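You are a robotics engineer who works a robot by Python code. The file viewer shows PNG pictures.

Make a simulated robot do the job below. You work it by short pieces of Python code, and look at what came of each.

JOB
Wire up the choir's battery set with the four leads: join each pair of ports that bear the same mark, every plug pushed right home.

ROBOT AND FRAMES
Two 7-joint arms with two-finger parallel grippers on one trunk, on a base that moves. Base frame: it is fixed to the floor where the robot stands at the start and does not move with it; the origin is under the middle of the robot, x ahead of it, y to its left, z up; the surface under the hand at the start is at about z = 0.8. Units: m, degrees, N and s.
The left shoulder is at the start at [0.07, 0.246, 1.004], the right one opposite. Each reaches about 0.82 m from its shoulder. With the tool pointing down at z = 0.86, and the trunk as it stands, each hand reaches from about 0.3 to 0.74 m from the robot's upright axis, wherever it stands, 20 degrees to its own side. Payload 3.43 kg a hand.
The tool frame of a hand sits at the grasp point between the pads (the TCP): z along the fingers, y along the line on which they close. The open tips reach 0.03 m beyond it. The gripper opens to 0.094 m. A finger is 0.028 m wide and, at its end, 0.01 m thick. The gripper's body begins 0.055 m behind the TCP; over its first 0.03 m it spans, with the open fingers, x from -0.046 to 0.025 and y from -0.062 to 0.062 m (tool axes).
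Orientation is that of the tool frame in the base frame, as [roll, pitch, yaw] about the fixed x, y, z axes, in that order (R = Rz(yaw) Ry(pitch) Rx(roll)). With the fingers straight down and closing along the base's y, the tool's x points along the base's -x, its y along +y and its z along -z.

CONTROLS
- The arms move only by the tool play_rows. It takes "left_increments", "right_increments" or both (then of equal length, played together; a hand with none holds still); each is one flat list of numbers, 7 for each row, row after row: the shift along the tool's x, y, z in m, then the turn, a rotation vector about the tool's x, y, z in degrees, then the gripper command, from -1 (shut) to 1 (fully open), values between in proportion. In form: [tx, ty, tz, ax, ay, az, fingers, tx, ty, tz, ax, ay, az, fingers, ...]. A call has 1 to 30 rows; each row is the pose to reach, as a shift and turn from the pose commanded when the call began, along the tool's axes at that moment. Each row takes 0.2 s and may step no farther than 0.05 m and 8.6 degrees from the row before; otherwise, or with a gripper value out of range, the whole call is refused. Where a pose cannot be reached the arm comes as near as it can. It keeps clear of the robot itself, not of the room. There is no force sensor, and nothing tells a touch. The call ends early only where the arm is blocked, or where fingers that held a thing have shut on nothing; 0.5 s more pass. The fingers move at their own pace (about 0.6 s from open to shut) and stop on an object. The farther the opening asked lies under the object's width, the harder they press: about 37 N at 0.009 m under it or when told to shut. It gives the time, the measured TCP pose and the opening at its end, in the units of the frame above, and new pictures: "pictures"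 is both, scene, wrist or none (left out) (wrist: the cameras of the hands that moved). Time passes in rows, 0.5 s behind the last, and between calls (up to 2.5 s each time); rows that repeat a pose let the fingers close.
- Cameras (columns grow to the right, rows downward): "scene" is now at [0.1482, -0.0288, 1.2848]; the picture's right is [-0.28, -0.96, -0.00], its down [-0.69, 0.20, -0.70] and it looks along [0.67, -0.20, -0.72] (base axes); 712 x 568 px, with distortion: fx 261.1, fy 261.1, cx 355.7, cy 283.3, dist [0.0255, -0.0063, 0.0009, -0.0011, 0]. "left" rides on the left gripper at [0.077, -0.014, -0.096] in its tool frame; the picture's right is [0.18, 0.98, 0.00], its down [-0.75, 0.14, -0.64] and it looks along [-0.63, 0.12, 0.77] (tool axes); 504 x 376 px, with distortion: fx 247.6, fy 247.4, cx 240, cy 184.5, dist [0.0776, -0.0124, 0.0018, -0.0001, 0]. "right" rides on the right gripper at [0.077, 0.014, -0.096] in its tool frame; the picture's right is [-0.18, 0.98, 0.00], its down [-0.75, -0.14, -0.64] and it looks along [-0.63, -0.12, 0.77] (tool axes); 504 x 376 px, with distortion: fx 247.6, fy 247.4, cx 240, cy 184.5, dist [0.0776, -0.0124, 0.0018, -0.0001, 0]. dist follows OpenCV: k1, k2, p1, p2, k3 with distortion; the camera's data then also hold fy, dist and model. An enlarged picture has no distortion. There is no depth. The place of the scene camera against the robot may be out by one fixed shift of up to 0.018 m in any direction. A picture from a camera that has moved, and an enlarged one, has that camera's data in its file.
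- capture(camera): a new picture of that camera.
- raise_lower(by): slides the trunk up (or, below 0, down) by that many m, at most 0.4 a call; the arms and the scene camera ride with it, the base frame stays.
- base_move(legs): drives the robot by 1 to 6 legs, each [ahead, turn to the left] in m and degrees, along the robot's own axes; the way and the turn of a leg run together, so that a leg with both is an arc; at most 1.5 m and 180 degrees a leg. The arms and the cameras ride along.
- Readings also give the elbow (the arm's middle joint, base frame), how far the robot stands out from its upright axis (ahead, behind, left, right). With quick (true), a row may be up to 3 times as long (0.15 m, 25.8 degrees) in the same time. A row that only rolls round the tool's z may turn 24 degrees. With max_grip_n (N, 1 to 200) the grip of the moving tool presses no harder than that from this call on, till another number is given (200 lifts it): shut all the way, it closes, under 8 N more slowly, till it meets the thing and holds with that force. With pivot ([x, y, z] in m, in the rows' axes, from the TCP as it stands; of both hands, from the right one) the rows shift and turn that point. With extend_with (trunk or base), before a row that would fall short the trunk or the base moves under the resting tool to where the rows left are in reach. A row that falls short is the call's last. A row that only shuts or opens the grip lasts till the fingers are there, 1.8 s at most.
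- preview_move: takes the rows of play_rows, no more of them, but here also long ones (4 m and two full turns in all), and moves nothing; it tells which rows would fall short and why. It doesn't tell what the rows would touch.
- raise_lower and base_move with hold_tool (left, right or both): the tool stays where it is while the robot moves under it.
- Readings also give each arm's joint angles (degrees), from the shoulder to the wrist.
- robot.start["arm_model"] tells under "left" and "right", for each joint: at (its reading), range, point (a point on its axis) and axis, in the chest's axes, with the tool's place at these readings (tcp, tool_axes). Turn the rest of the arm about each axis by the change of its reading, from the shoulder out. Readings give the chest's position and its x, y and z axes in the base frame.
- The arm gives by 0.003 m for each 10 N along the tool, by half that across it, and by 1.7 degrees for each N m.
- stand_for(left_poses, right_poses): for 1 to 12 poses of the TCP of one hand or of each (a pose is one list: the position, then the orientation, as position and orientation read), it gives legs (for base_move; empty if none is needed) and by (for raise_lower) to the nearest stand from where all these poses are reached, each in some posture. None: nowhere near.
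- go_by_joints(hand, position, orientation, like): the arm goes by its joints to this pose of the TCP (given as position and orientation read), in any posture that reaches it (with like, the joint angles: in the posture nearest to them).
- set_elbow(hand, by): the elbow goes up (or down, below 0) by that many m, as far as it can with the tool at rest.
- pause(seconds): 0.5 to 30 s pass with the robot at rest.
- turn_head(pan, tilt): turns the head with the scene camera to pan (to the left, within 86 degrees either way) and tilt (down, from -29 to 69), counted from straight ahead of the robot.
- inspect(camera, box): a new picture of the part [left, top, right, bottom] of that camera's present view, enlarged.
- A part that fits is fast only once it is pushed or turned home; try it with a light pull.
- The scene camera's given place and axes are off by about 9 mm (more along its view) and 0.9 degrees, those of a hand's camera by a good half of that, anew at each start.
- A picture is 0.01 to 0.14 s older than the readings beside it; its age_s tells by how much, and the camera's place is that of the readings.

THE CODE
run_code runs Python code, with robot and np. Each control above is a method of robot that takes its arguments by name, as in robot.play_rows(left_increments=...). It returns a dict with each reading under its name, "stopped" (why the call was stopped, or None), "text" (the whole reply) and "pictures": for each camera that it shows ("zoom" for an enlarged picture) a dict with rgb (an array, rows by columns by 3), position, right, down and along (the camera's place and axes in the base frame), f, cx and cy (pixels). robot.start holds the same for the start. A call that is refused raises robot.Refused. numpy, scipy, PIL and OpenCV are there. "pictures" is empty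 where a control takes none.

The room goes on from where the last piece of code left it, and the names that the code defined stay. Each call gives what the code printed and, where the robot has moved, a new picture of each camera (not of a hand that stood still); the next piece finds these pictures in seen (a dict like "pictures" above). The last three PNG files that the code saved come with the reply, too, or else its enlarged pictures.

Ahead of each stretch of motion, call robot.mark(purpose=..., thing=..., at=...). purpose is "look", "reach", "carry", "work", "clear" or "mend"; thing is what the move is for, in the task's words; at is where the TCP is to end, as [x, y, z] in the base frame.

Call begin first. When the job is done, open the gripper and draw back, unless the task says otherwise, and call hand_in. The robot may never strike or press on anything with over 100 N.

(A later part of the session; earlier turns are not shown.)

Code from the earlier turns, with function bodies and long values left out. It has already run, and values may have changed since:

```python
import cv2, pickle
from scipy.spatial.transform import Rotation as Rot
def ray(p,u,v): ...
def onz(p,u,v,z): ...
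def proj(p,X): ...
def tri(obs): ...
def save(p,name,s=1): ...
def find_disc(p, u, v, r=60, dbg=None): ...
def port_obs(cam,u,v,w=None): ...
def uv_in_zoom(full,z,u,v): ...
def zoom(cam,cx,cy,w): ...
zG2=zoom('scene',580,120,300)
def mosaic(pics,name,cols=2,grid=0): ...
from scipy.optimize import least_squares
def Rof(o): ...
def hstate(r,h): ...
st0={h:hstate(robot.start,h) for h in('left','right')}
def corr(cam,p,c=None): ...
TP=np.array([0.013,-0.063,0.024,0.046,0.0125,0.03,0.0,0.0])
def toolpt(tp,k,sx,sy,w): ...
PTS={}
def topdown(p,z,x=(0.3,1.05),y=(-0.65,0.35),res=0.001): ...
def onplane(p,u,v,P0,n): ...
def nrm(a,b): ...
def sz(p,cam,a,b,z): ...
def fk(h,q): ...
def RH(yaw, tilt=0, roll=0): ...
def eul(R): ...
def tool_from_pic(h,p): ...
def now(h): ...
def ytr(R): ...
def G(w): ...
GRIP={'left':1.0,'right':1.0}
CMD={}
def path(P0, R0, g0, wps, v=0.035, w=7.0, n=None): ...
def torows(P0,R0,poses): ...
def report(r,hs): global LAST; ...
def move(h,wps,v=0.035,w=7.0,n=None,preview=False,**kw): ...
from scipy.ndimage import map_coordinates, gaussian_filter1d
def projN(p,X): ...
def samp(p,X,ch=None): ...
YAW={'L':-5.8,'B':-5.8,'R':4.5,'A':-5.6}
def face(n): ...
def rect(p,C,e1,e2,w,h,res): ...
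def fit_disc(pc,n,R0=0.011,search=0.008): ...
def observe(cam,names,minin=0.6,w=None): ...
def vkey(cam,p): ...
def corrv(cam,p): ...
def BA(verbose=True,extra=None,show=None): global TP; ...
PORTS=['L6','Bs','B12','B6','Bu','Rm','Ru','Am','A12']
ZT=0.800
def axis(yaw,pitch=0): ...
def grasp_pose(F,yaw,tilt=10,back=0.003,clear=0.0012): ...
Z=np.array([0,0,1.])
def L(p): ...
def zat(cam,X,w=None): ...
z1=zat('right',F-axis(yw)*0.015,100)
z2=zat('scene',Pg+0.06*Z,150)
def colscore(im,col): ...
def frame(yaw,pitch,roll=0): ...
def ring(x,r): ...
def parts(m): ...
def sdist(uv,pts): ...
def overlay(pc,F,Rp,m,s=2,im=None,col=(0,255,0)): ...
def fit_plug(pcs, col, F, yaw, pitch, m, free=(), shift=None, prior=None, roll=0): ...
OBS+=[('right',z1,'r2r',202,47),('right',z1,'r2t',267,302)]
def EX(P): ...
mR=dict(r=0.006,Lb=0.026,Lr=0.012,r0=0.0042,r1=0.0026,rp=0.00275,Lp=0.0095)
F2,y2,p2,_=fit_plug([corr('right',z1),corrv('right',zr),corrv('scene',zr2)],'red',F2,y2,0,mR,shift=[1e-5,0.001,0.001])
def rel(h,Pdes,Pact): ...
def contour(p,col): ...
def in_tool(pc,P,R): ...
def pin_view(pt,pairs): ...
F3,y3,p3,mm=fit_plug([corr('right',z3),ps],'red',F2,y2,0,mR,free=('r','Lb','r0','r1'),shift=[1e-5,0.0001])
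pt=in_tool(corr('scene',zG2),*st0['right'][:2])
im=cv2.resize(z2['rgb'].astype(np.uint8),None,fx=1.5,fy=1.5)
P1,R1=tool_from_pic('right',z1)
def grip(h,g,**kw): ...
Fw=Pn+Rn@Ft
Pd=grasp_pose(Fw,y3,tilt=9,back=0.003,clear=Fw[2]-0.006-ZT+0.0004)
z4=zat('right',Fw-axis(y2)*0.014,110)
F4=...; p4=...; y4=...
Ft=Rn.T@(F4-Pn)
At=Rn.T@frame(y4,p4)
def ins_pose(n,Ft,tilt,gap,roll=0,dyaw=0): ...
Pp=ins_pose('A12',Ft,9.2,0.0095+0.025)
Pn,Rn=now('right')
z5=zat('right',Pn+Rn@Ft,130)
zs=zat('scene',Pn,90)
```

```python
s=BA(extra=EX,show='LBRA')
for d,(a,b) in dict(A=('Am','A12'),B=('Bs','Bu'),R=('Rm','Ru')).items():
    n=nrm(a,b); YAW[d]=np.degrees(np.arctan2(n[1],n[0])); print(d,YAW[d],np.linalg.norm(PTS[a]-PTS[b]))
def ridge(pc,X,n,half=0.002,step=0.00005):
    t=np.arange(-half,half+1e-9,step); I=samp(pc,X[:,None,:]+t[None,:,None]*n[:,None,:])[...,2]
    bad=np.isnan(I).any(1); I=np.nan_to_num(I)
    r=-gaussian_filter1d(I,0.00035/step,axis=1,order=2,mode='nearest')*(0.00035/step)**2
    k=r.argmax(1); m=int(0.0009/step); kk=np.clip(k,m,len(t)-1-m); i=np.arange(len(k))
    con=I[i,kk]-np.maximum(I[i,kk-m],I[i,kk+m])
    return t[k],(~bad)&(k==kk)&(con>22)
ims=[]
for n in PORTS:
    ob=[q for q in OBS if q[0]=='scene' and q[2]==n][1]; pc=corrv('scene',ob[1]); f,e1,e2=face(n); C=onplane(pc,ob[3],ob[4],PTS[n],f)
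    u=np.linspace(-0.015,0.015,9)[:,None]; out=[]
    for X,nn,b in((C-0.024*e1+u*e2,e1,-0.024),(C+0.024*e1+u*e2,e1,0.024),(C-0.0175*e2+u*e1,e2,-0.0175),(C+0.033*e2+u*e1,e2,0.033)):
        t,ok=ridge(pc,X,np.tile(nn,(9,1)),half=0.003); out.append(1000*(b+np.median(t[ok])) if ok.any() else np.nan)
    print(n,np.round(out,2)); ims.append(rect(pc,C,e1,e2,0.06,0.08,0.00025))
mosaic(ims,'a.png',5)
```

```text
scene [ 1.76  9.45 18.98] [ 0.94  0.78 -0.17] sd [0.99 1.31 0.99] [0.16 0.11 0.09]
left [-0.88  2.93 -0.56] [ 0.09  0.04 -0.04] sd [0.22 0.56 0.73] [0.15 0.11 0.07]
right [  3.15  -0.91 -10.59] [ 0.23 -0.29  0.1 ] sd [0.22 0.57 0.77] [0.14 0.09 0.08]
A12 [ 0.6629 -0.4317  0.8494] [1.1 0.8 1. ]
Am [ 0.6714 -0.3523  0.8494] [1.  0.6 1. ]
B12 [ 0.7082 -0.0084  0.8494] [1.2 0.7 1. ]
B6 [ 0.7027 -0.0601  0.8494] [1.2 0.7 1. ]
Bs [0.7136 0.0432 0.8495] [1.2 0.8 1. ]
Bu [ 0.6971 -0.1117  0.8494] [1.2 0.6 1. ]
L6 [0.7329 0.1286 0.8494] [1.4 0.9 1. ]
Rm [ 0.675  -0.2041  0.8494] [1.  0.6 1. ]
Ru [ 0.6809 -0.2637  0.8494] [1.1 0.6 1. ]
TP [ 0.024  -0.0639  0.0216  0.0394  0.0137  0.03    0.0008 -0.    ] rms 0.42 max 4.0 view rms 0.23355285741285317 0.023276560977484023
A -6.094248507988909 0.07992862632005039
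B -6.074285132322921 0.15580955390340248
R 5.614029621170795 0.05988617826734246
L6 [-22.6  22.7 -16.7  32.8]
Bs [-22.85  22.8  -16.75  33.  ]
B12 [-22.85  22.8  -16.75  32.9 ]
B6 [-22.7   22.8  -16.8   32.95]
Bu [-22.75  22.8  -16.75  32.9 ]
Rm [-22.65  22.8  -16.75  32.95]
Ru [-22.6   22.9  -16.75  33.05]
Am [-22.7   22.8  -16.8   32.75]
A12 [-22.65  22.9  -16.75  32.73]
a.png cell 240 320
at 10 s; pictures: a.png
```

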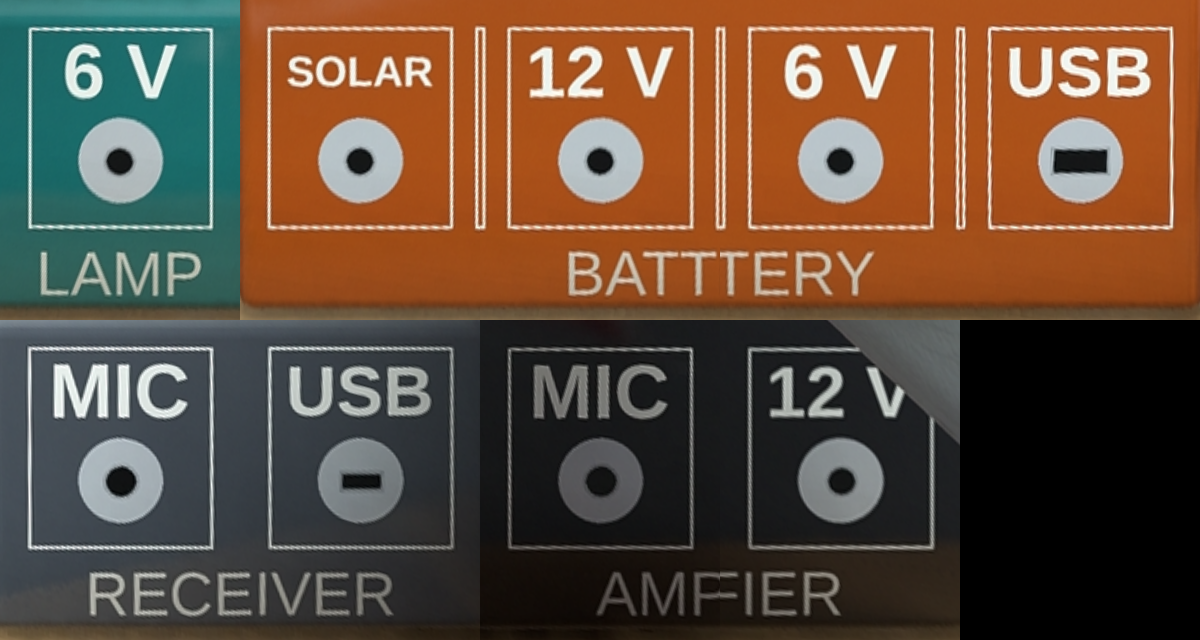

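```python
SOFF={'L6':0,'Bs':0,'B12':0.052,'B6':0.104,'Bu':0.156,'Rm':0,'Ru':0.06,'Am':0,'A12':0.08}
def label_samples(n0):
    X=[];N=[];T=[];W=[]
    for n in PORTS:
        if n[0]!=n0[0]: continue
        s=SOFF[n]-SOFF[n0]
        for u in np.arange(-0.0205,0.021,0.001):
            for v in(-0.0168,0.033): X.append((s+u,v));N.append((0,1));T.append(0);W.append(n)
        for v in np.arange(-0.0145,0.031,0.001):
            for u in(-0.0228,0.0228): X.append((s+u,v));N.append((1,0));T.append(0);W.append(n)
        for t in np.radians(np.arange(0,360,6)):
            X.append((s+0.01058*np.cos(t),0.01058*np.sin(t)));N.append((np.cos(t),np.sin(t)));T.append(1);W.append(n)
    return np.array(X),np.array(N,float),np.array(T),np.array(W)
def face_fit(cam,n0,C0=None,ysd=0.3,name=None,quiet=False):
    full=robot.capture(camera=cam)['pictures'][cam]; fc=corr(cam,full); H,Wd=full['rgb'].shape[:2]
    X,N,T,W=label_samples(n0); C0=PTS[n0] if C0 is None else C0; f,e1,e2=face(n0); E=np.array([e1,e2]); pics={}
    for n in sorted(set(W)):
        Xw=C0+X[W==n]@E
        if ((Xw-fc['position'])@fc['along']).min()<0.02: continue
        uv=projN(fc,Xw); k=(uv[:,0]>0)&(uv[:,0]<Wd)&(uv[:,1]>0)&(uv[:,1]<(H if cam=='scene' else 290))
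        if k.sum()<10: continue
        lo,hi=uv[k].min(0),uv[k].max(0); c=(lo+hi)/2
        pics[n]=corr(cam,zoom(cam,*c,min(300,max(Wd/6,hi[0]-lo[0]+20,(hi[1]-lo[1]+20)*Wd/H))))
    x=np.zeros(6)
    def world(x,X): return C0+x[:3]+Rot.from_rotvec(x[3:]).apply(X@E)
    for it,half in enumerate((0.004,0.002,0.0015)):
        Er=Rot.from_rotvec(x[3:]).apply(E); D=[];I=[]
        for n,pc in pics.items():
            idx=np.nonzero((W==n)&(T==0))[0]; Xw=world(x,X[idx]); Nw=N[idx]@Er
            t,ok=ridge(pc,Xw,Nw,half); D.append((Xw+t[:,None]*Nw-pc['position'])[ok]); I.append(idx[ok])
            idx=np.nonzero((W==n)&(T==1))[0]; Xw=world(x,X[idx]); Nw=N[idx]@Er
            tt=np.arange(-half,half,0.00005); S=samp(pc,Xw[:,None]+tt[None,:,None]*Nw[:,None])[...,2]; bad=np.isnan(S).any(1); S=np.nan_to_num(S)
            k=(-gaussian_filter1d(S,4,axis=1,order=1)).argmax(1); kk=np.clip(k,14,len(tt)-15); i=np.arange(len(k)); ok=(~bad)&(k==kk)&(S[i,kk-14]-S[i,kk+14]>35)
            D.append((Xw+tt[k][:,None]*Nw-pc['position'])[ok]); I.append(idx[ok])
        D=np.vstack(D);I=np.concatenate(I)
        def raw(x):
            Rr=Rot.from_rotvec(x[3:]); nn=Rr.apply(f); C=C0+x[:3]
            Q=fc['position']+D*(((C-fc['position'])@nn)/(D@nn))[:,None]-C
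            return ((Q@Rr.apply(E).T-X[I])*N[I]).sum(1)
        for sc_ in ((0.001,0.0003) if it==0 else (0.00012,)):
            def res(x):
                d=raw(x)/sc_; return np.r_[np.sign(d)*np.sqrt(np.log1p(d*d))*0.7,x[3:]/np.radians([0.1,0.1,ysd]),x[:3]/0.003]
            s=least_squares(res,x,x_scale=0.001); x=s.x
    d=raw(x); inl=np.abs(d)<0.00025; sd=np.sqrt(np.diag(np.linalg.inv(s.jac.T@s.jac)))
    if not quiet: print(cam,n0,'offset mm',x[:3]*1e3,'rot',np.degrees(x[3:]),'sd',np.round(sd[:3]*1e3,2),'inl',inl.sum(),'/',len(d),'rms %.3f'%(d[inl].std()*1e3))
    if name:
        im=cv2.resize(full['rgb'].astype(np.uint8),None,fx=2,fy=2,interpolation=cv2.INTER_CUBIC)
        for uv,g in zip(projN(fc,world(x,X[I])),inl): cv2.circle(im,tuple(int(a) for a in np.round(uv*2+0.5)),1,(0,255,0) if g else (255,0,0),-1)
        save(im,name)
    return C0+x[:3],np.degrees(x[3:])
def offset(h,n,Ft,C=None,name=None,**k):
    Cw,rot=face_fit(h,n,C,name=name,**k); P,R=now(h); f,e1,e2=face(n); d=Cw-(P+R@Ft)
    print('port - plug front: fwd %.2f right %.2f up %.2f mm'%(d@f*1e3,d@e1*1e3,d@e2*1e3),'hand',ytr(R),'face yaw %.2f'%(YAW[n[0]]+rot[2]))
    return d,Cw
Pn,Rn=now('right')
F5,y5,p5,_=fit_plug([corr('right',z5)],'red',Pn+Rn@Ft,ytr(Rn)[0],0,mR,prior=lambda F,y,p:[p/2,(y-ytr(Rn)[0])/0.1,(Rn.T@(F-Pn)-Ft)[2]/0.0003]); print(Rn.T@(F5-Pn))
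d,Cw=offset('right','A12',Ft,name='a.png')
Cs,_=face_fit('scene','A12')
pcs=corr('scene',zs); pcs['position']=pcs['position']+Cw-Cs
def draw_tool(pc,P,R,w,s=1.5,im=None):
    if im is None: im=cv2.resize(pc['rgb'].astype(np.uint8),None,fx=s,fy=s,interpolation=cv2.INTER_CUBIC)
    for k,sx,sy in [('f',a,b) for a in(1,-1) for b in(1,-1)]+[(k,1,b) for k in'ab' for b in(1,-1)]:
        uv=(proj(pc,P+R@toolpt(TP,k,sx,sy,w))+0.5)*s-0.5; cv2.drawMarker(im,tuple(int(a) for a in np.round(uv)),(255,255,0),cv2.MARKER_CROSS,7,1)
    return im
im=draw_tool(pcs,Pn,Rn,0.0109); save(overlay(pcs,Pn+Rn@Ft,Rn@At,mR,s=1.5,im=im),'b.png'); save(overlay(corr('right',z5),Pn+Rn@Ft,Rn@At,mR),'c.png')
for k,sy,uv in(('b',1,(349,203.5)),('a',1,(409,197)),('a',-1,(555.5,181))): print(proj(pcs,Pn+Rn@toolpt(TP,k,1,sy,0))-uv)
```

```text
F [ 0.6293 -0.4273  0.8481] yaw -5.96 pitch 0.87 sd [0.26 0.09 0.24 0.08 0.49] {} shifts [ 0.0003 -0.0001] [353]
[-0.0165  0.0002  0.0294]
right A12 offset mm [ 0.8618 -0.1455 -0.8325] rot [-0.0418 -0.0391 -0.114 ] sd [0.16 0.03 0.13] inl 227 / 229 rms 0.069
port - plug front: fwd 35.24 right 0.95 up 0.35 mm hand [-6.0698  8.9919  0.1574] face yaw -6.21
scene A12 offset mm [ 1.0239 -0.4995 -1.0635] rot [-0.1314 -0.0884 -0.16  ] sd [0.24 0.21 0.22] inl 389 / 391 rms 0.076
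[-2.1204 -0.1166]
[-0.9752 -0.1369]
[-1.2023  0.2652]
at 10 s; pictures: a.png, b.png, c.png
```

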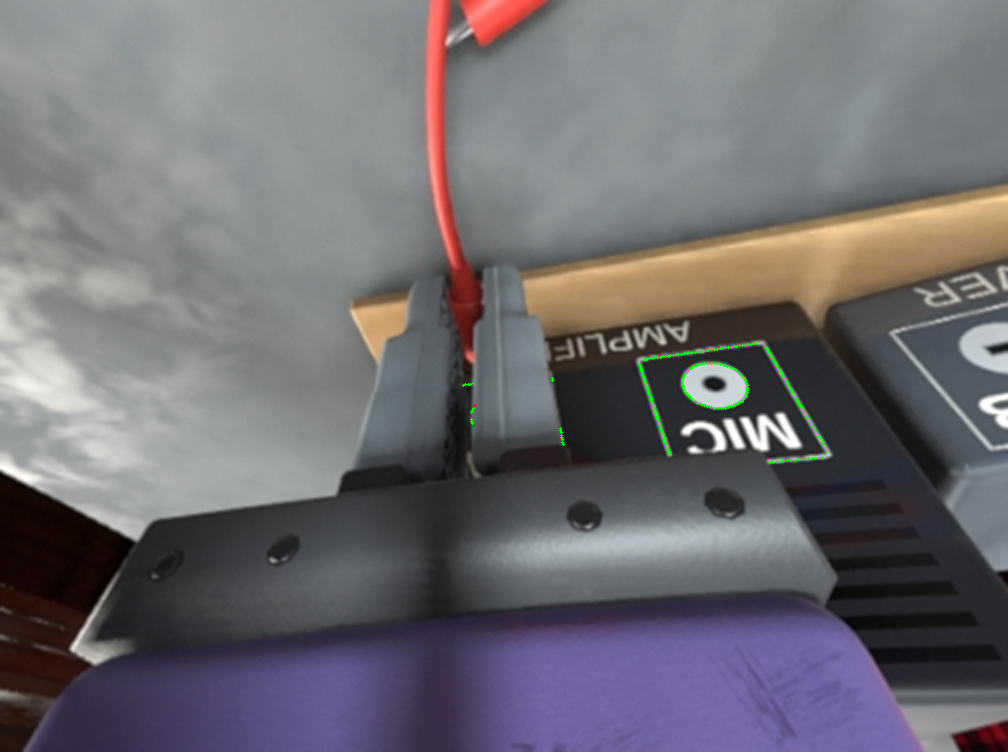

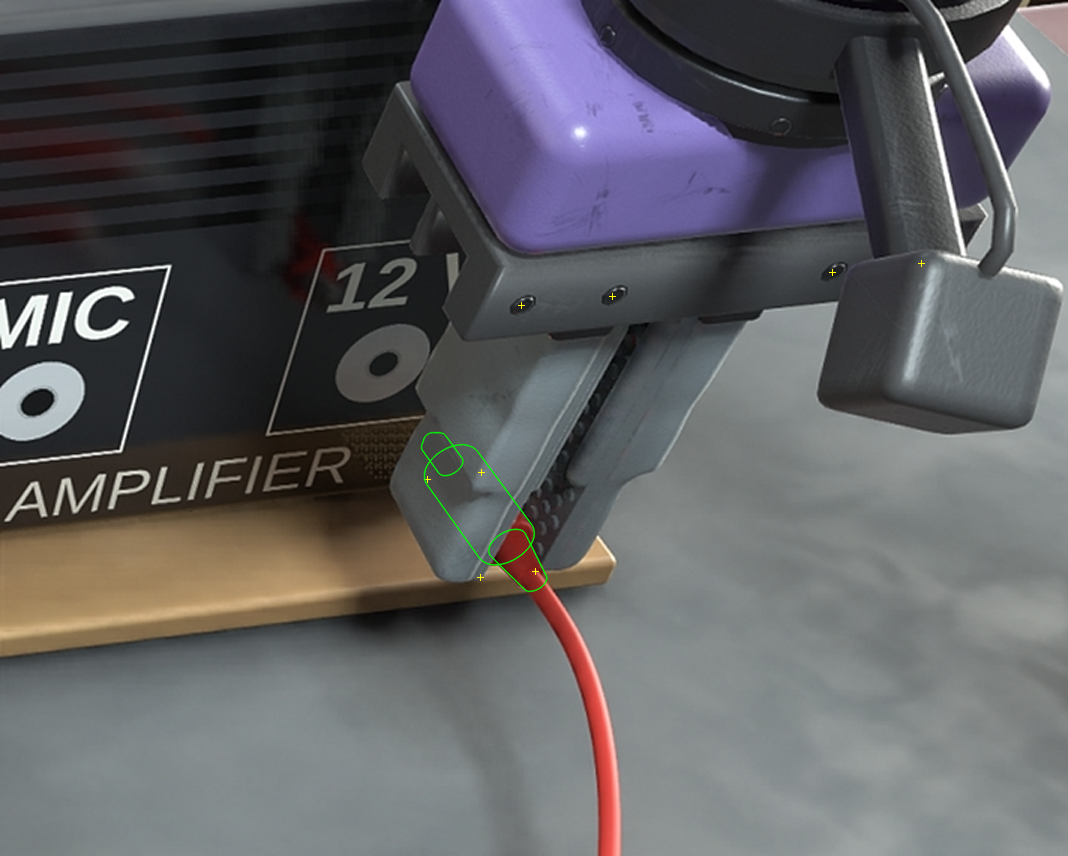

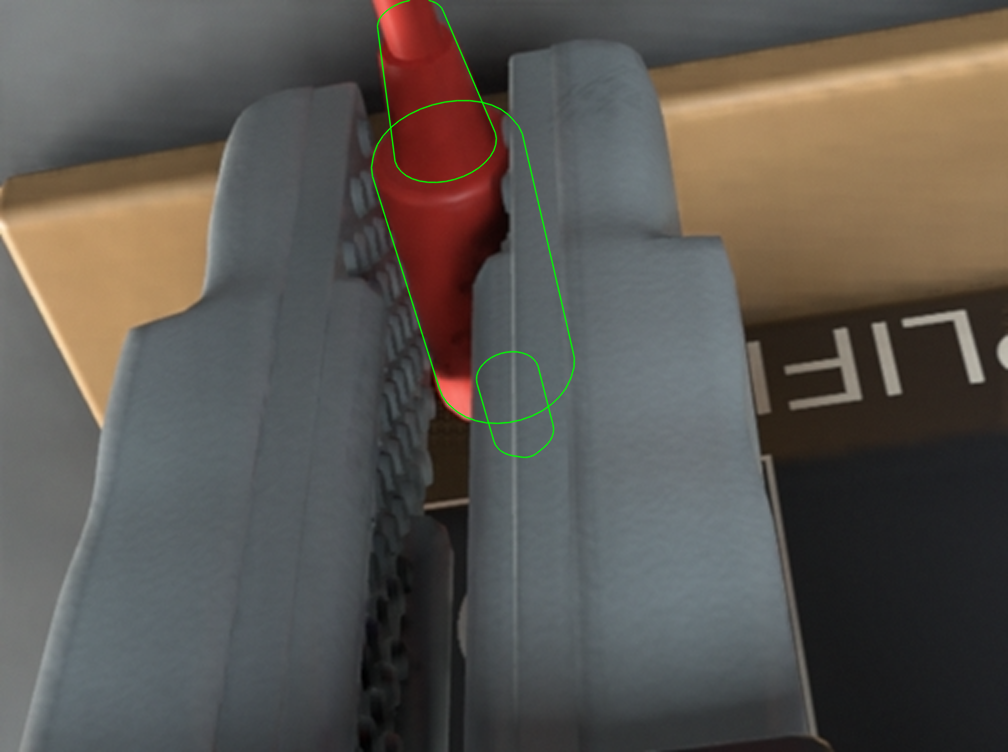

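```python
Ft=np.array([-0.0162,0.0001,0.0294])
def adv(h,n,d,gap,ang=None,rows=None,Ft_=None,lat=1.0):
    f=face(n)[0]; dl=d-(d@f)*f
    P0,R0=CMD[h]; a=ytr(R0) if ang is None else np.array(ang,float); P=P0+dl*lat+f*(d@f-gap)
    if ang is not None: P=P+R0@Ft-RH(*a)@Ft
    return move(h,[(P,a,GRIP[h])],v=0.008,n=rows)
r=adv('right','A12',d,0.012)
d,Cw=offset('right','A12',Ft); save(zat('scene',Cw,90),'a.png')
```

```text
stopped: None t 11.4 chest [0.0565, -0.0005, 1.0043]
right cam-pose [ 0.6285 -0.4284  0.8742] [-5.9749  9.7445 -0.0448] read [0.6272, -0.4301, 0.8741] w 0.0109 q [123.6, 62.2, 53.7, 83.8, -50.8, -92.0, 50.1] elbow [0.2698, -0.4929, 1.0759]
   cmd [ 0.6308 -0.4292  0.8763] [-6.   9.2  0. ]
right A12 offset mm [ 1.0156 -0.2106 -0.8475] rot [-0.0283 -0.2983  0.1204] sd [0.12 0.02 0.09] inl 291 / 294 rms 0.063
port - plug front: fwd 14.70 right -0.12 up 0.62 mm hand [-5.9749  9.7445 -0.0448] face yaw -5.97
at 11 s; pictures: scene, right, a.png
```

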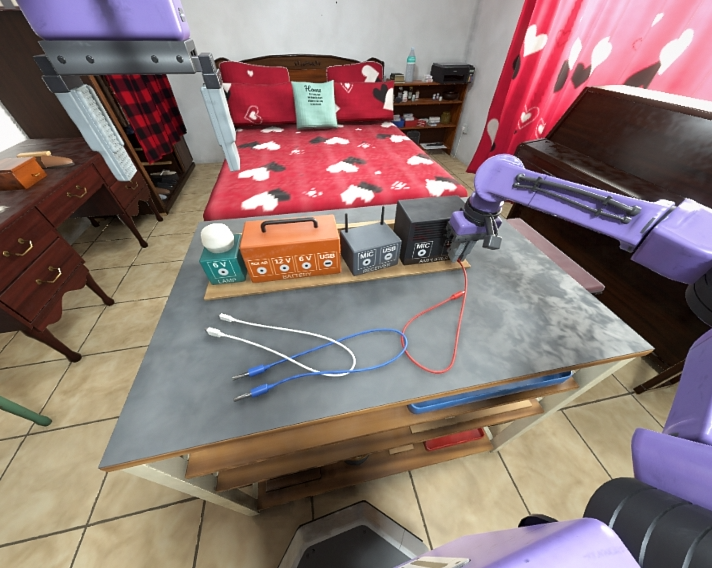

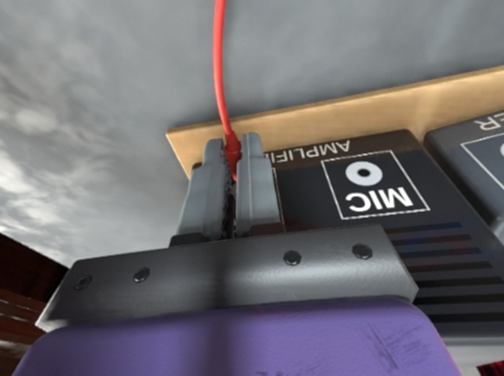

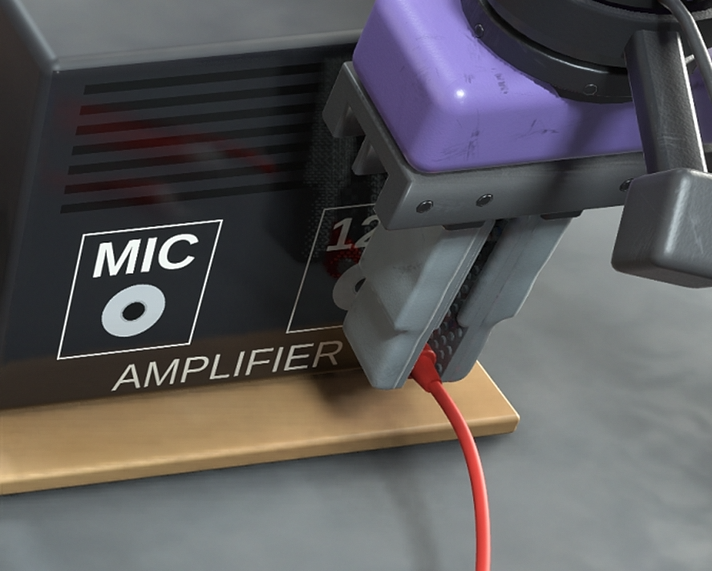

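```python
d,Cw=offset('right','A12',Ft)
face_fit('scene','A12');face_fit('scene','Ru')
Pn,Rn=now('right'); print(Pn,CMD['right'][0])
B=Pn+Rn@[-0.046,0,-0.055]; print('bulge',B,(B-Cw)@face('A12')[0])
save(zat('scene',B,100),'a.png'); save(zoom('left',40,110,90),'b.png',1.5); save(zoom('right',235,225,120),'c.png',1.5)
```

```text
right A12 offset mm [ 1.0207 -0.2116 -0.8503] rot [-0.0271 -0.2999  0.1235] sd [0.12 0.02 0.09] inl 291 / 294 rms 0.063
port - plug front: fwd 14.70 right -0.12 up 0.62 mm hand [-5.9749  9.7445 -0.0448] face yaw -5.97
scene A12 offset mm [ 0.9266 -0.815  -0.749 ] rot [-0.1417 -0.1088 -0.0763] sd [0.25 0.22 0.24] inl 336 / 336 rms 0.071
scene Ru offset mm [ 0.242 -0.192 -0.313] rot [-0.0312  0.0167 -0.099 ] sd [0.21 0.11 0.19] inl 472 / 472 rms 0.063
[ 0.6285 -0.4284  0.8742] [ 0.6308 -0.4292  0.8763]
bulge [ 0.6643 -0.4321  0.9362] 0.00038385347291801754
at 11 s; pictures: a.png, b.png, c.png
```

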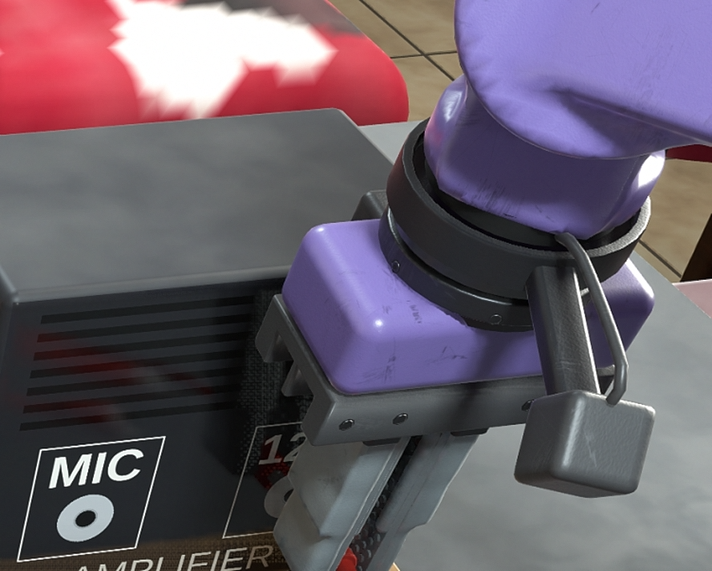

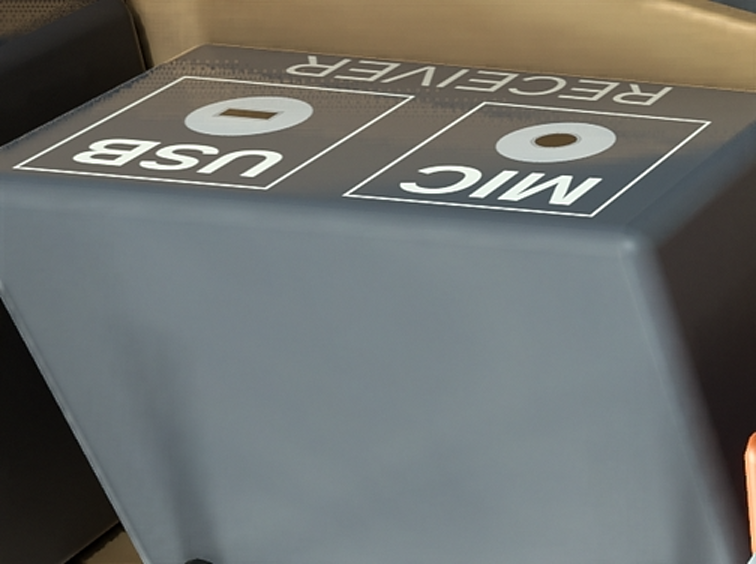

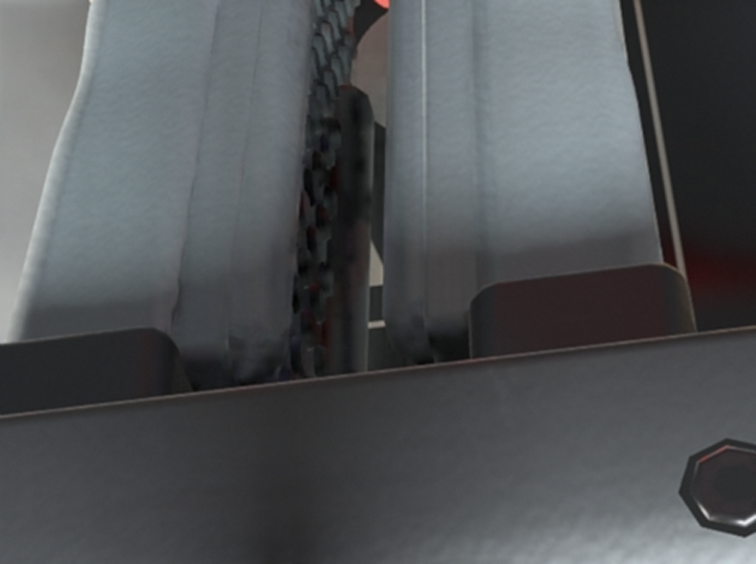

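```python
fA=face('A12')[0]
Pdown=CMD['right'][0]-fA*0.036; Pdown[2]=0.8333
Fw=Pdown+RH(-6,9.2)@Ft
Pre=grasp_pose(Fw,-6,tilt=20.5,back=0.0035,clear=0); Pre[2]+=0.8331-grasp_pose(Fw,-6,tilt=9,clear=0)[2]
robot.mark(purpose='mend',thing='red lead, first plug',at=L(Pre))
r=move('right',[(CMD['right'][0]-fA*0.03-0.01*Z,(-6,9.2,0),-1),(Pdown,(-6,9.2,0),-1)],v=0.015)
r=grip('right',G(0.021))
r=move('right',[(Pre,(-6,20.5,0),G(0.021))],w=5)
Pn,Rn=now('right'); z4=zat('right',Fw-fA*0.014,110)
F4,y4,p4,_=fit_plug([corr('right',z4)],'red',Fw,-6,0,mR); print(Rn.T@(F4-Pn),'rear corner',Pn+Rn@[0.0138,0,0.03])
save(overlay(corr('right',z4),F4,frame(y4,p4),mR),'a.png'); zs=zat('scene',Fw,70); save(zs,'b.png')
```

```text
stopped: None t 13.0 chest [0.058, -0.0005, 1.0039]
right cam-pose [ 0.5951 -0.4264  0.8338] [-6.1186  9.5038 -0.0392] read [0.5938, -0.4278, 0.833] w 0.0109 q [123.5, 69.7, 51.8, 94.1, -57.6, -88.7, 53.0] elbow [0.24, -0.513, 1.0552]
   cmd [ 0.595  -0.4254  0.8333] [-6.   9.2  0. ]
stopped: None t 13.5 chest [0.0581, -0.0005, 1.0038]
right cam-pose [ 0.5959 -0.4243  0.8323] [-6.0875  8.9386  0.0582] read [0.5941, -0.4258, 0.8327] w 0.0205 q [123.3, 69.2, 51.7, 93.6, -56.9, -89.0, 52.9] elbow [0.2428, -0.5109, 1.055]
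   cmd [ 0.595  -0.4254  0.8333] [-6.   9.2  0. ]
stopped: None t 14.7 chest [0.058, -0.0006, 1.0038]
right cam-pose [ 0.5885 -0.425   0.8331] [-6.1543 20.348  -0.0629] read [0.5881, -0.4256, 0.8346] w 0.0205 q [125.9, 78.2, 51.5, 104.6, -72.1, -80.3, 55.3] elbow [0.2046, -0.5276, 1.0367]
   cmd [ 0.5889 -0.4246  0.8342] [-6.  20.5  0. ]
F [ 0.6161 -0.4331  0.8046] yaw -16.08 pitch 1.84 sd [0.53 0.14 0.32 0.1  0.47] {} shifts [ 0. -0.] [283]
[-0.0166 -0.005   0.0366] rear corner [ 0.586  -0.4248  0.8002]
at 15 s; pictures: scene, right, a.png, b.png
```

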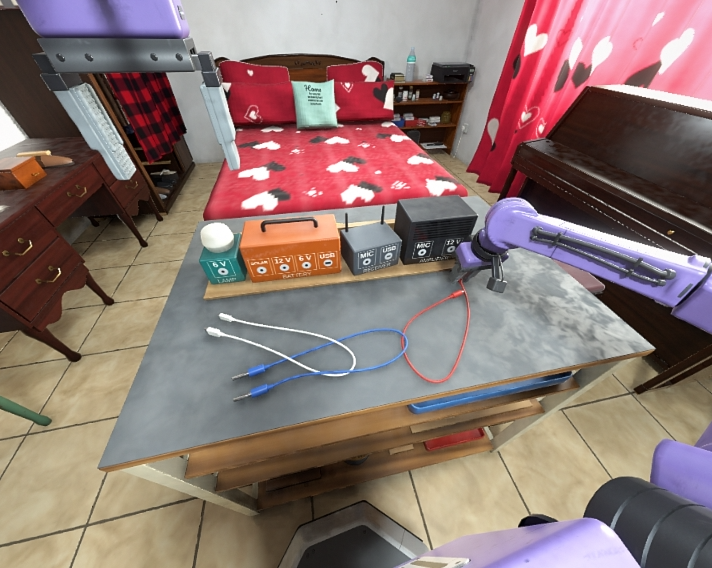

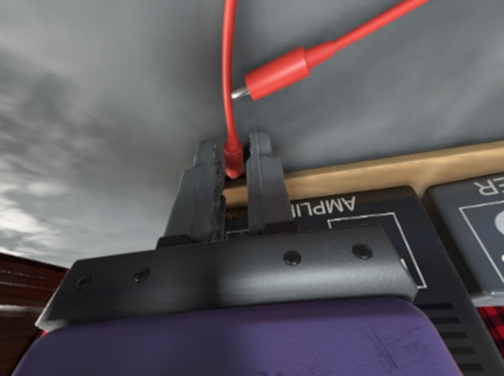

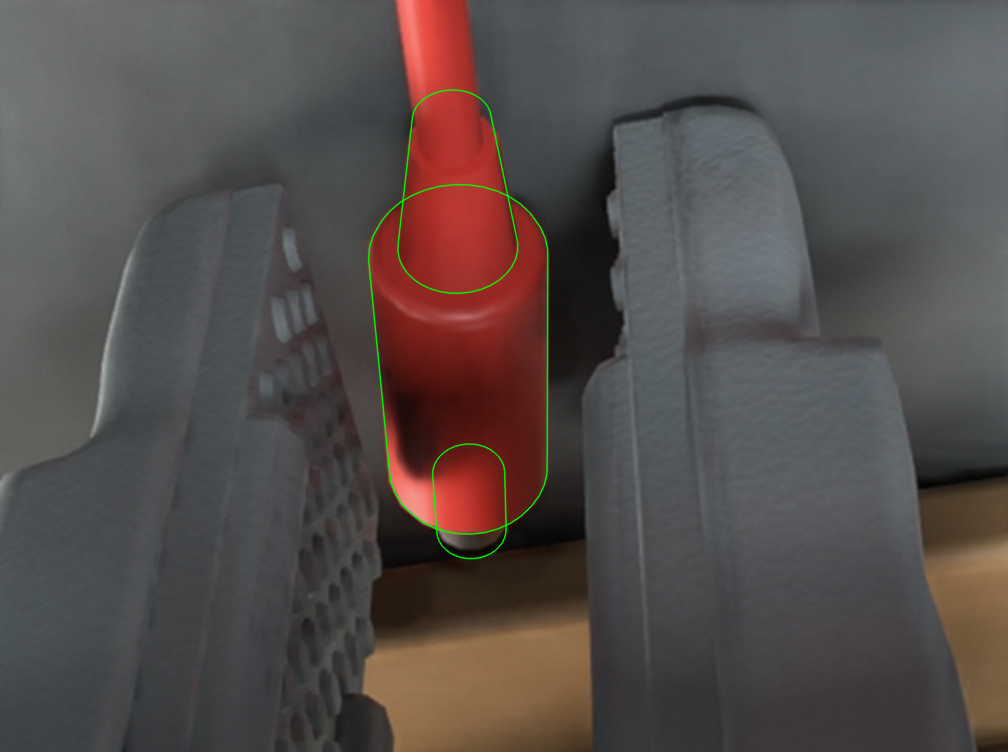

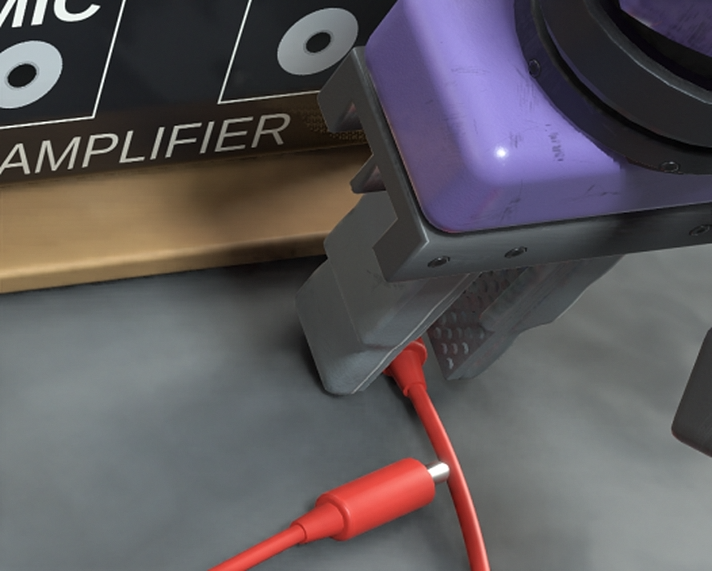

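```python
F4,y4,p4,_=fit_plug([corr('right',z4)],'red',F4,y4,0,mR,prior=lambda F,y,p:[p/0.1]); print('before',Rn.T@(F4-Pn))
r=grip('right',-1)
Pn,Rn=now('right'); z5=zat('right',Fw-fA*0.014,110)
F5,y5,p5,_=fit_plug([corr('right',z5)],'red',Pn+Rn@[-0.0155,0,0.0355],-6,0,mR,prior=lambda F,y,p:[p/0.2,(y-ytr(Rn)[0])/0.5,(F[2]-F4[2])/0.0002])
Ft=Rn.T@(F5-Pn); At=Rn.T@frame(y5,p5); print('F in tool',Ft)
save(overlay(corr('right',z5),F5,frame(y5,p5),mR),'a.png'); zs=zat('scene',Fw,70); save(zs,'b.png')
```

```text
F [ 0.6145 -0.4327  0.8055] yaw -16.17 pitch 0.05 sd [0.3  0.08 0.22 0.1  0.1 ] {} shifts [0.     0.0002] [280]
before [-0.0154 -0.0048  0.0352]
stopped: None t 15.2 chest [0.058, -0.0006, 1.0038]
right cam-pose [ 0.5886 -0.4252  0.8328] [-6.1657 20.3557 -0.0467] read [0.5882, -0.4257, 0.8343] w 0.0105 q [125.9, 78.2, 51.5, 104.6, -72.1, -80.3, 55.3] elbow [0.2046, -0.5276, 1.0367]
   cmd [ 0.5889 -0.4246  0.8342] [-6.  20.5  0. ]
F [ 0.6153 -0.4277  0.8054] yaw -5.45 pitch 0.04 sd [0.23 0.09 0.18 0.1  0.18] {} shifts [ 0.0001 -0.0001] [319]
F in tool [-0.0156  0.0004  0.035 ]
at 15 s; pictures: scene, right, a.png, b.png
```

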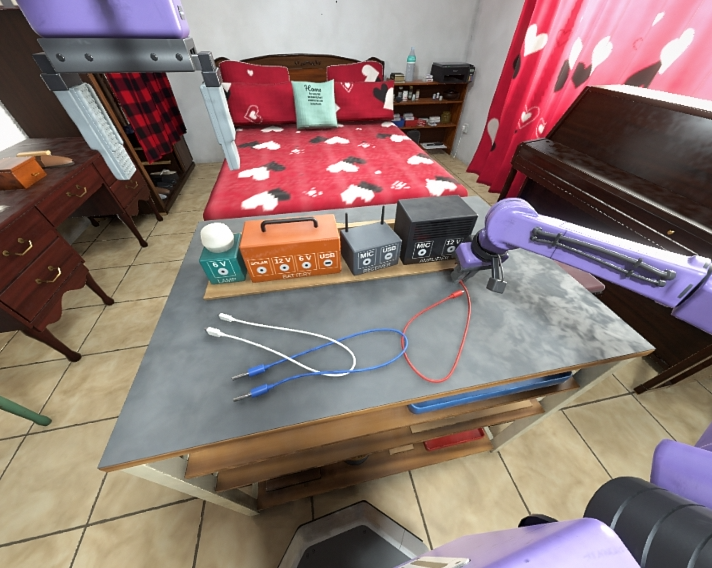

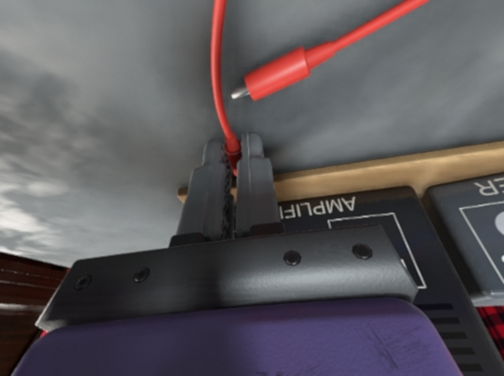

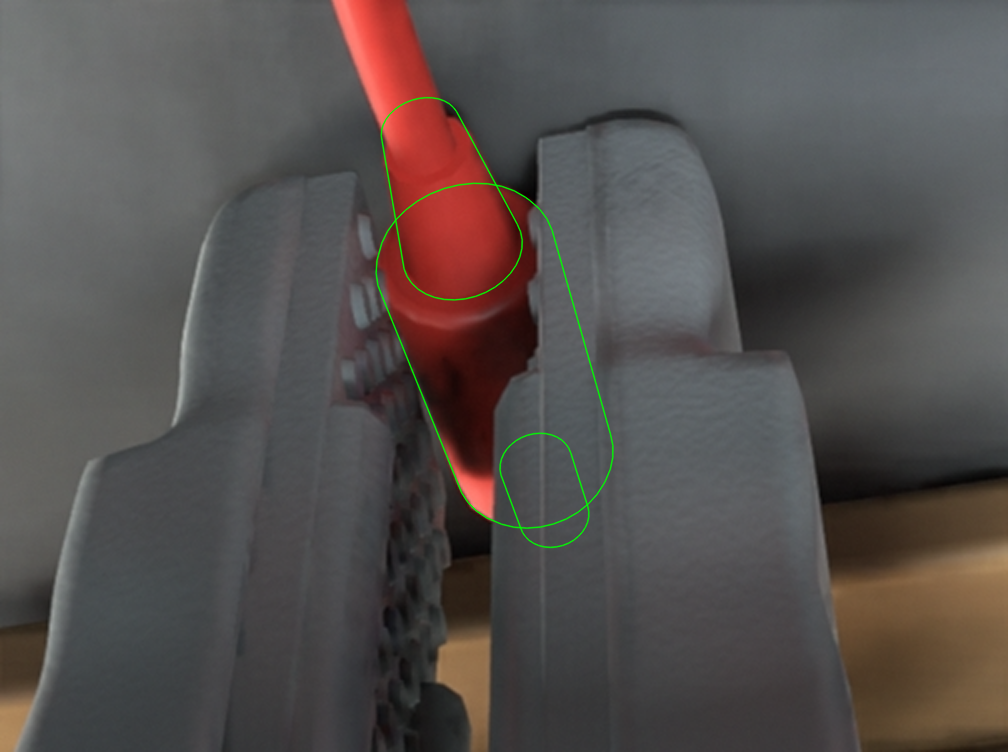

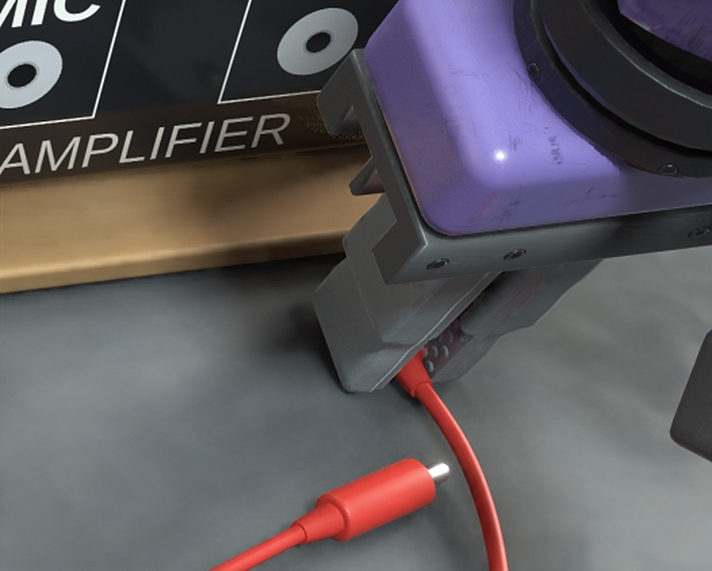

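```python
Ft=np.array([-0.0156,0.0002,0.035])
Pp=ins_pose('A12',Ft,20.5,0.0135)+[0.001,0,0.0005]
robot.mark(purpose='carry',thing='red lead, first plug to amplifier 12 V',at=L(Pp))
r=move('right',[(CMD['right'][0]+[0.001,0,0.022],(-6.1,20.5,0),-1),(Pp-fA*0.015,(-6.1,20.5,0),-1),(Pp,(-6.1,20.5,0),-1)],v=0.015)
def seat(h,col,m,Ft,pitch=0,name='a.png',zsd=0.0003,psd=1.0):
    P,R=now(h); z=zat(h,P+R@Ft-axis(ytr(R)[0])*0.01,120)
    F,y,p,_=fit_plug([corr(h,z)],col,P+R@Ft,ytr(R)[0],pitch,m,prior=lambda F,y,p:[(p-pitch)/psd,(y-ytr(R)[0])/0.3,(R.T@(F-P)-Ft)[2]/zsd])
    print('seat',R.T@(F-P),'was',Ft)
    if name: save(overlay(corr(h,z),P+R@Ft,frame(ytr(R)[0],pitch),m),name)
    return R.T@(F-P),y,p
seat('right','red',mR,Ft)
d,Cw=offset('right','A12',Ft)
```

```text
stopped: None t 16.8 chest [0.0581, -0.0006, 1.0038]
right cam-pose [ 0.6247 -0.4277  0.878 ] [-6.227  20.2966 -0.1587] read [0.6231, -0.4271, 0.8758] w 0.0105 q [127.3, 70.3, 53.1, 95.0, -64.2, -82.7, 52.4] elbow [0.2365, -0.5091, 1.0626]
   cmd [ 0.6238 -0.4276  0.8772] [-6.1 20.5  0. ]
F [ 0.6514 -0.4304  0.8504] yaw -5.68 pitch -0.35 sd [0.3  0.1  0.2  0.13 0.39] {} shifts [ 0.0002 -0.0002] [303]
seat [-0.0155  0.0003  0.0352] was [-0.0156  0.0002  0.035 ]
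right A12 offset mm [ 1.7161 -0.9357  0.9288] rot [-0.0698 -0.2767  0.0804] sd [0.18 0.02 0.09] inl 292 / 296 rms 0.071
port - plug front: fwd 13.45 right 0.71 up -0.23 mm hand [-6.227  20.2966 -0.1587] face yaw -6.01
at 17 s; pictures: scene, right, a.png
```

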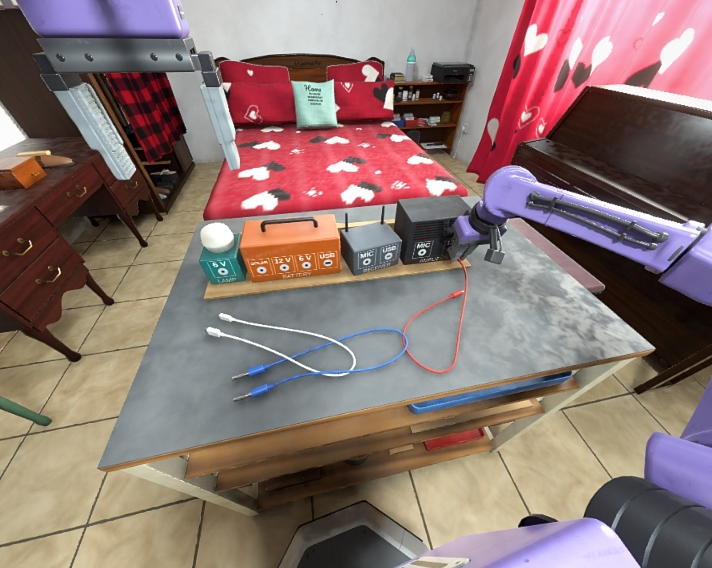

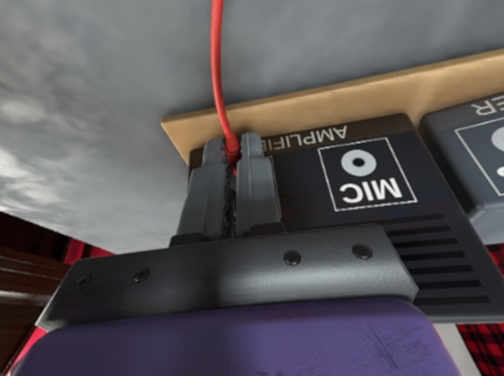

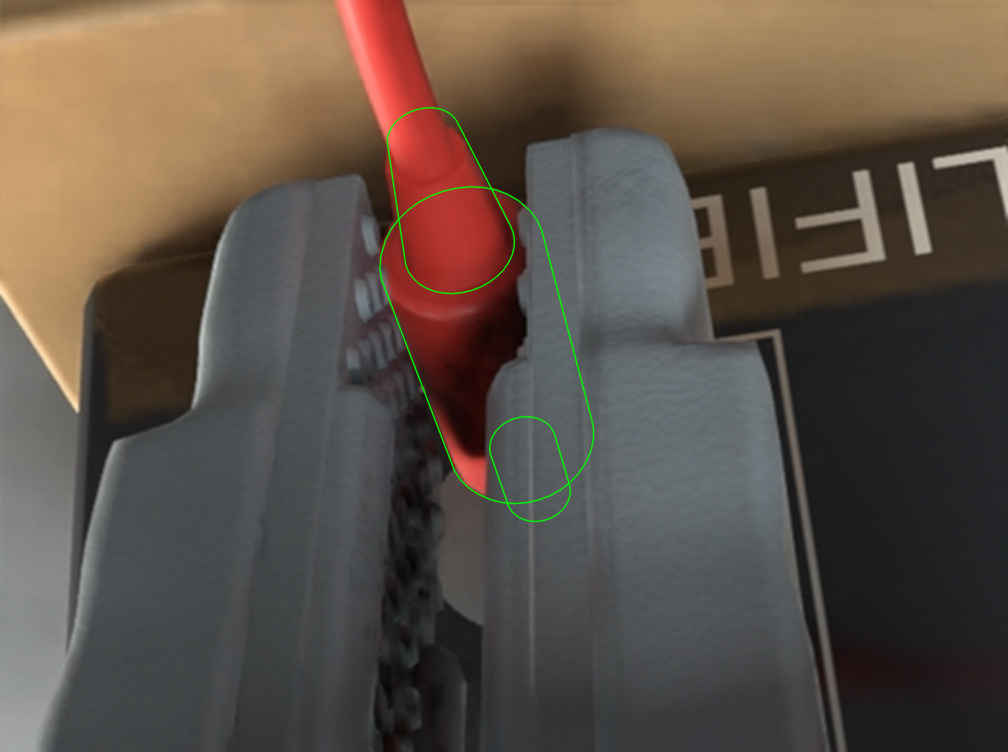

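```python
robot.mark(purpose='work',thing='push red plug home in amplifier 12 V',at=L(CMD['right'][0]+d))
def slide(h,n,d,gap,lat=1.0,step=0.003,ang=None):
    f=face(n)[0]; dl=(d-(d@f)*f)*lat; P0,R0=CMD[h]; T=d@f-gap; N=max(2,int(np.ceil(abs(T)/step))+1)
    R1=R0 if ang is None else RH(*ang); dl=dl+R0@Ft-R1@Ft
    ps=[(P0+dl+f*T*(k+0.3)/(N-0.7),R1,GRIP[h]) for k in range(N)]
    r=robot.play_rows(**{h+'_increments':torows(P0,R0,ps)}); CMD[h]=ps[-1][:2]; report(r,[h])
    if r['stopped']: print(r['text']); CMD[h]=now(h)
    return r
r=slide('right','A12',d,0.004)
d,Cw=offset('right','A12',Ft); seat('right','red',mR,Ft)
```

```text
stopped: None t 18.2 chest [0.0579, 0.0, 1.0041]
right cam-pose [ 0.632  -0.429   0.8772] [-6.2456 20.0976 -0.1456] read [0.631, -0.4295, 0.8769] w 0.0105 q [126.5, 68.5, 53.0, 92.6, -63.2, -82.1, 51.2] elbow [0.2421, -0.5038, 1.0656]
   cmd [ 0.6331 -0.4294  0.877 ] [-6.1 20.5  0. ]
right A12 offset mm [ 2.4041 -0.7408  0.0319] rot [-0.0382 -0.2669  0.079 ] sd [0.16 0.02 0.09] inl 294 / 297 rms 0.069
port - plug front: fwd 6.83 right -0.07 up -0.26 mm hand [-6.2456 20.0976 -0.1456] face yaw -6.02
F [ 0.6589 -0.4318  0.8498] yaw -5.67 pitch 1.39 sd [0.3  0.1  0.2  0.14 0.44] {} shifts [0.0002 0.    ] [291]
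seat [-0.016   0.0002  0.035 ] was [-0.0156  0.0002  0.035 ]
at 18 s; pictures: scene, right, a.png
```

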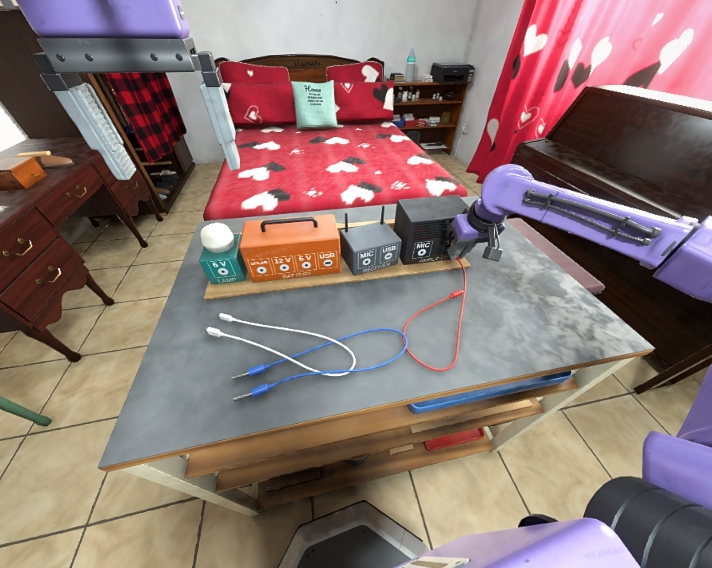

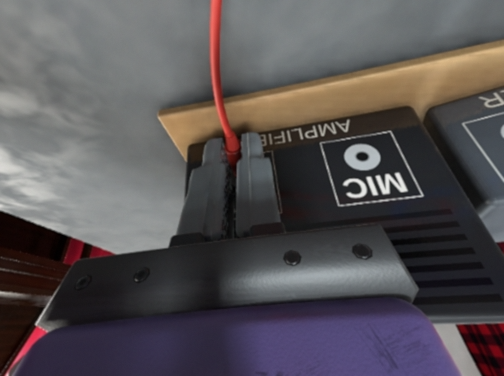

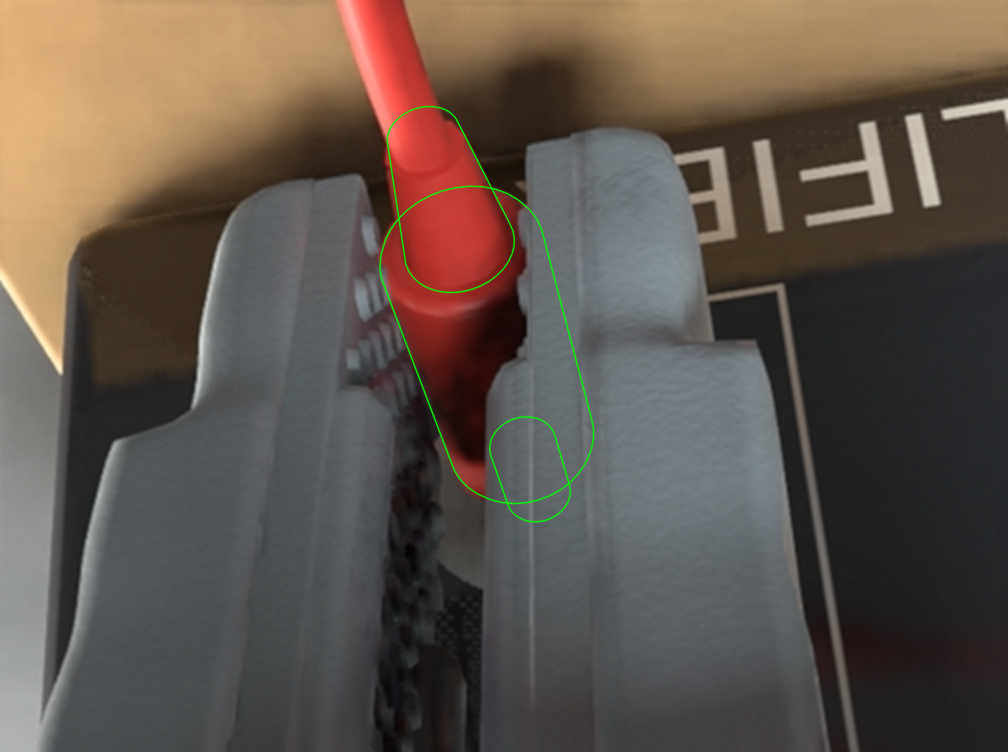

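```python
face_fit('scene','A12');face_fit('scene','Ru');face_fit('scene','Bu');face_fit('right','Ru')
save(zat('scene',Cw,100),'a.png')
```

```text
scene A12 offset mm [ 1.3187 -0.801  -0.9621] rot [-0.1555 -0.0884 -0.1008] sd [0.24 0.21 0.23] inl 324 / 326 rms 0.067
scene Ru offset mm [ 0.8067 -0.2462 -0.6721] rot [-0.0155  0.0564 -0.1345] sd [0.21 0.1  0.19] inl 472 / 472 rms 0.066
scene Bu offset mm [ 0.529   0.1173 -0.4195] rot [ 0.0129 -0.0393 -0.004 ] sd [0.11 0.01 0.09] inl 944 / 944 rms 0.062
right Ru offset mm [ 2.8143 -0.0697 -0.2755] rot [-0.0069 -0.0053 -0.0312] sd [0.71 0.5  0.48] inl 68 / 68 rms 0.014
at 18 s; pictures: a.png
```

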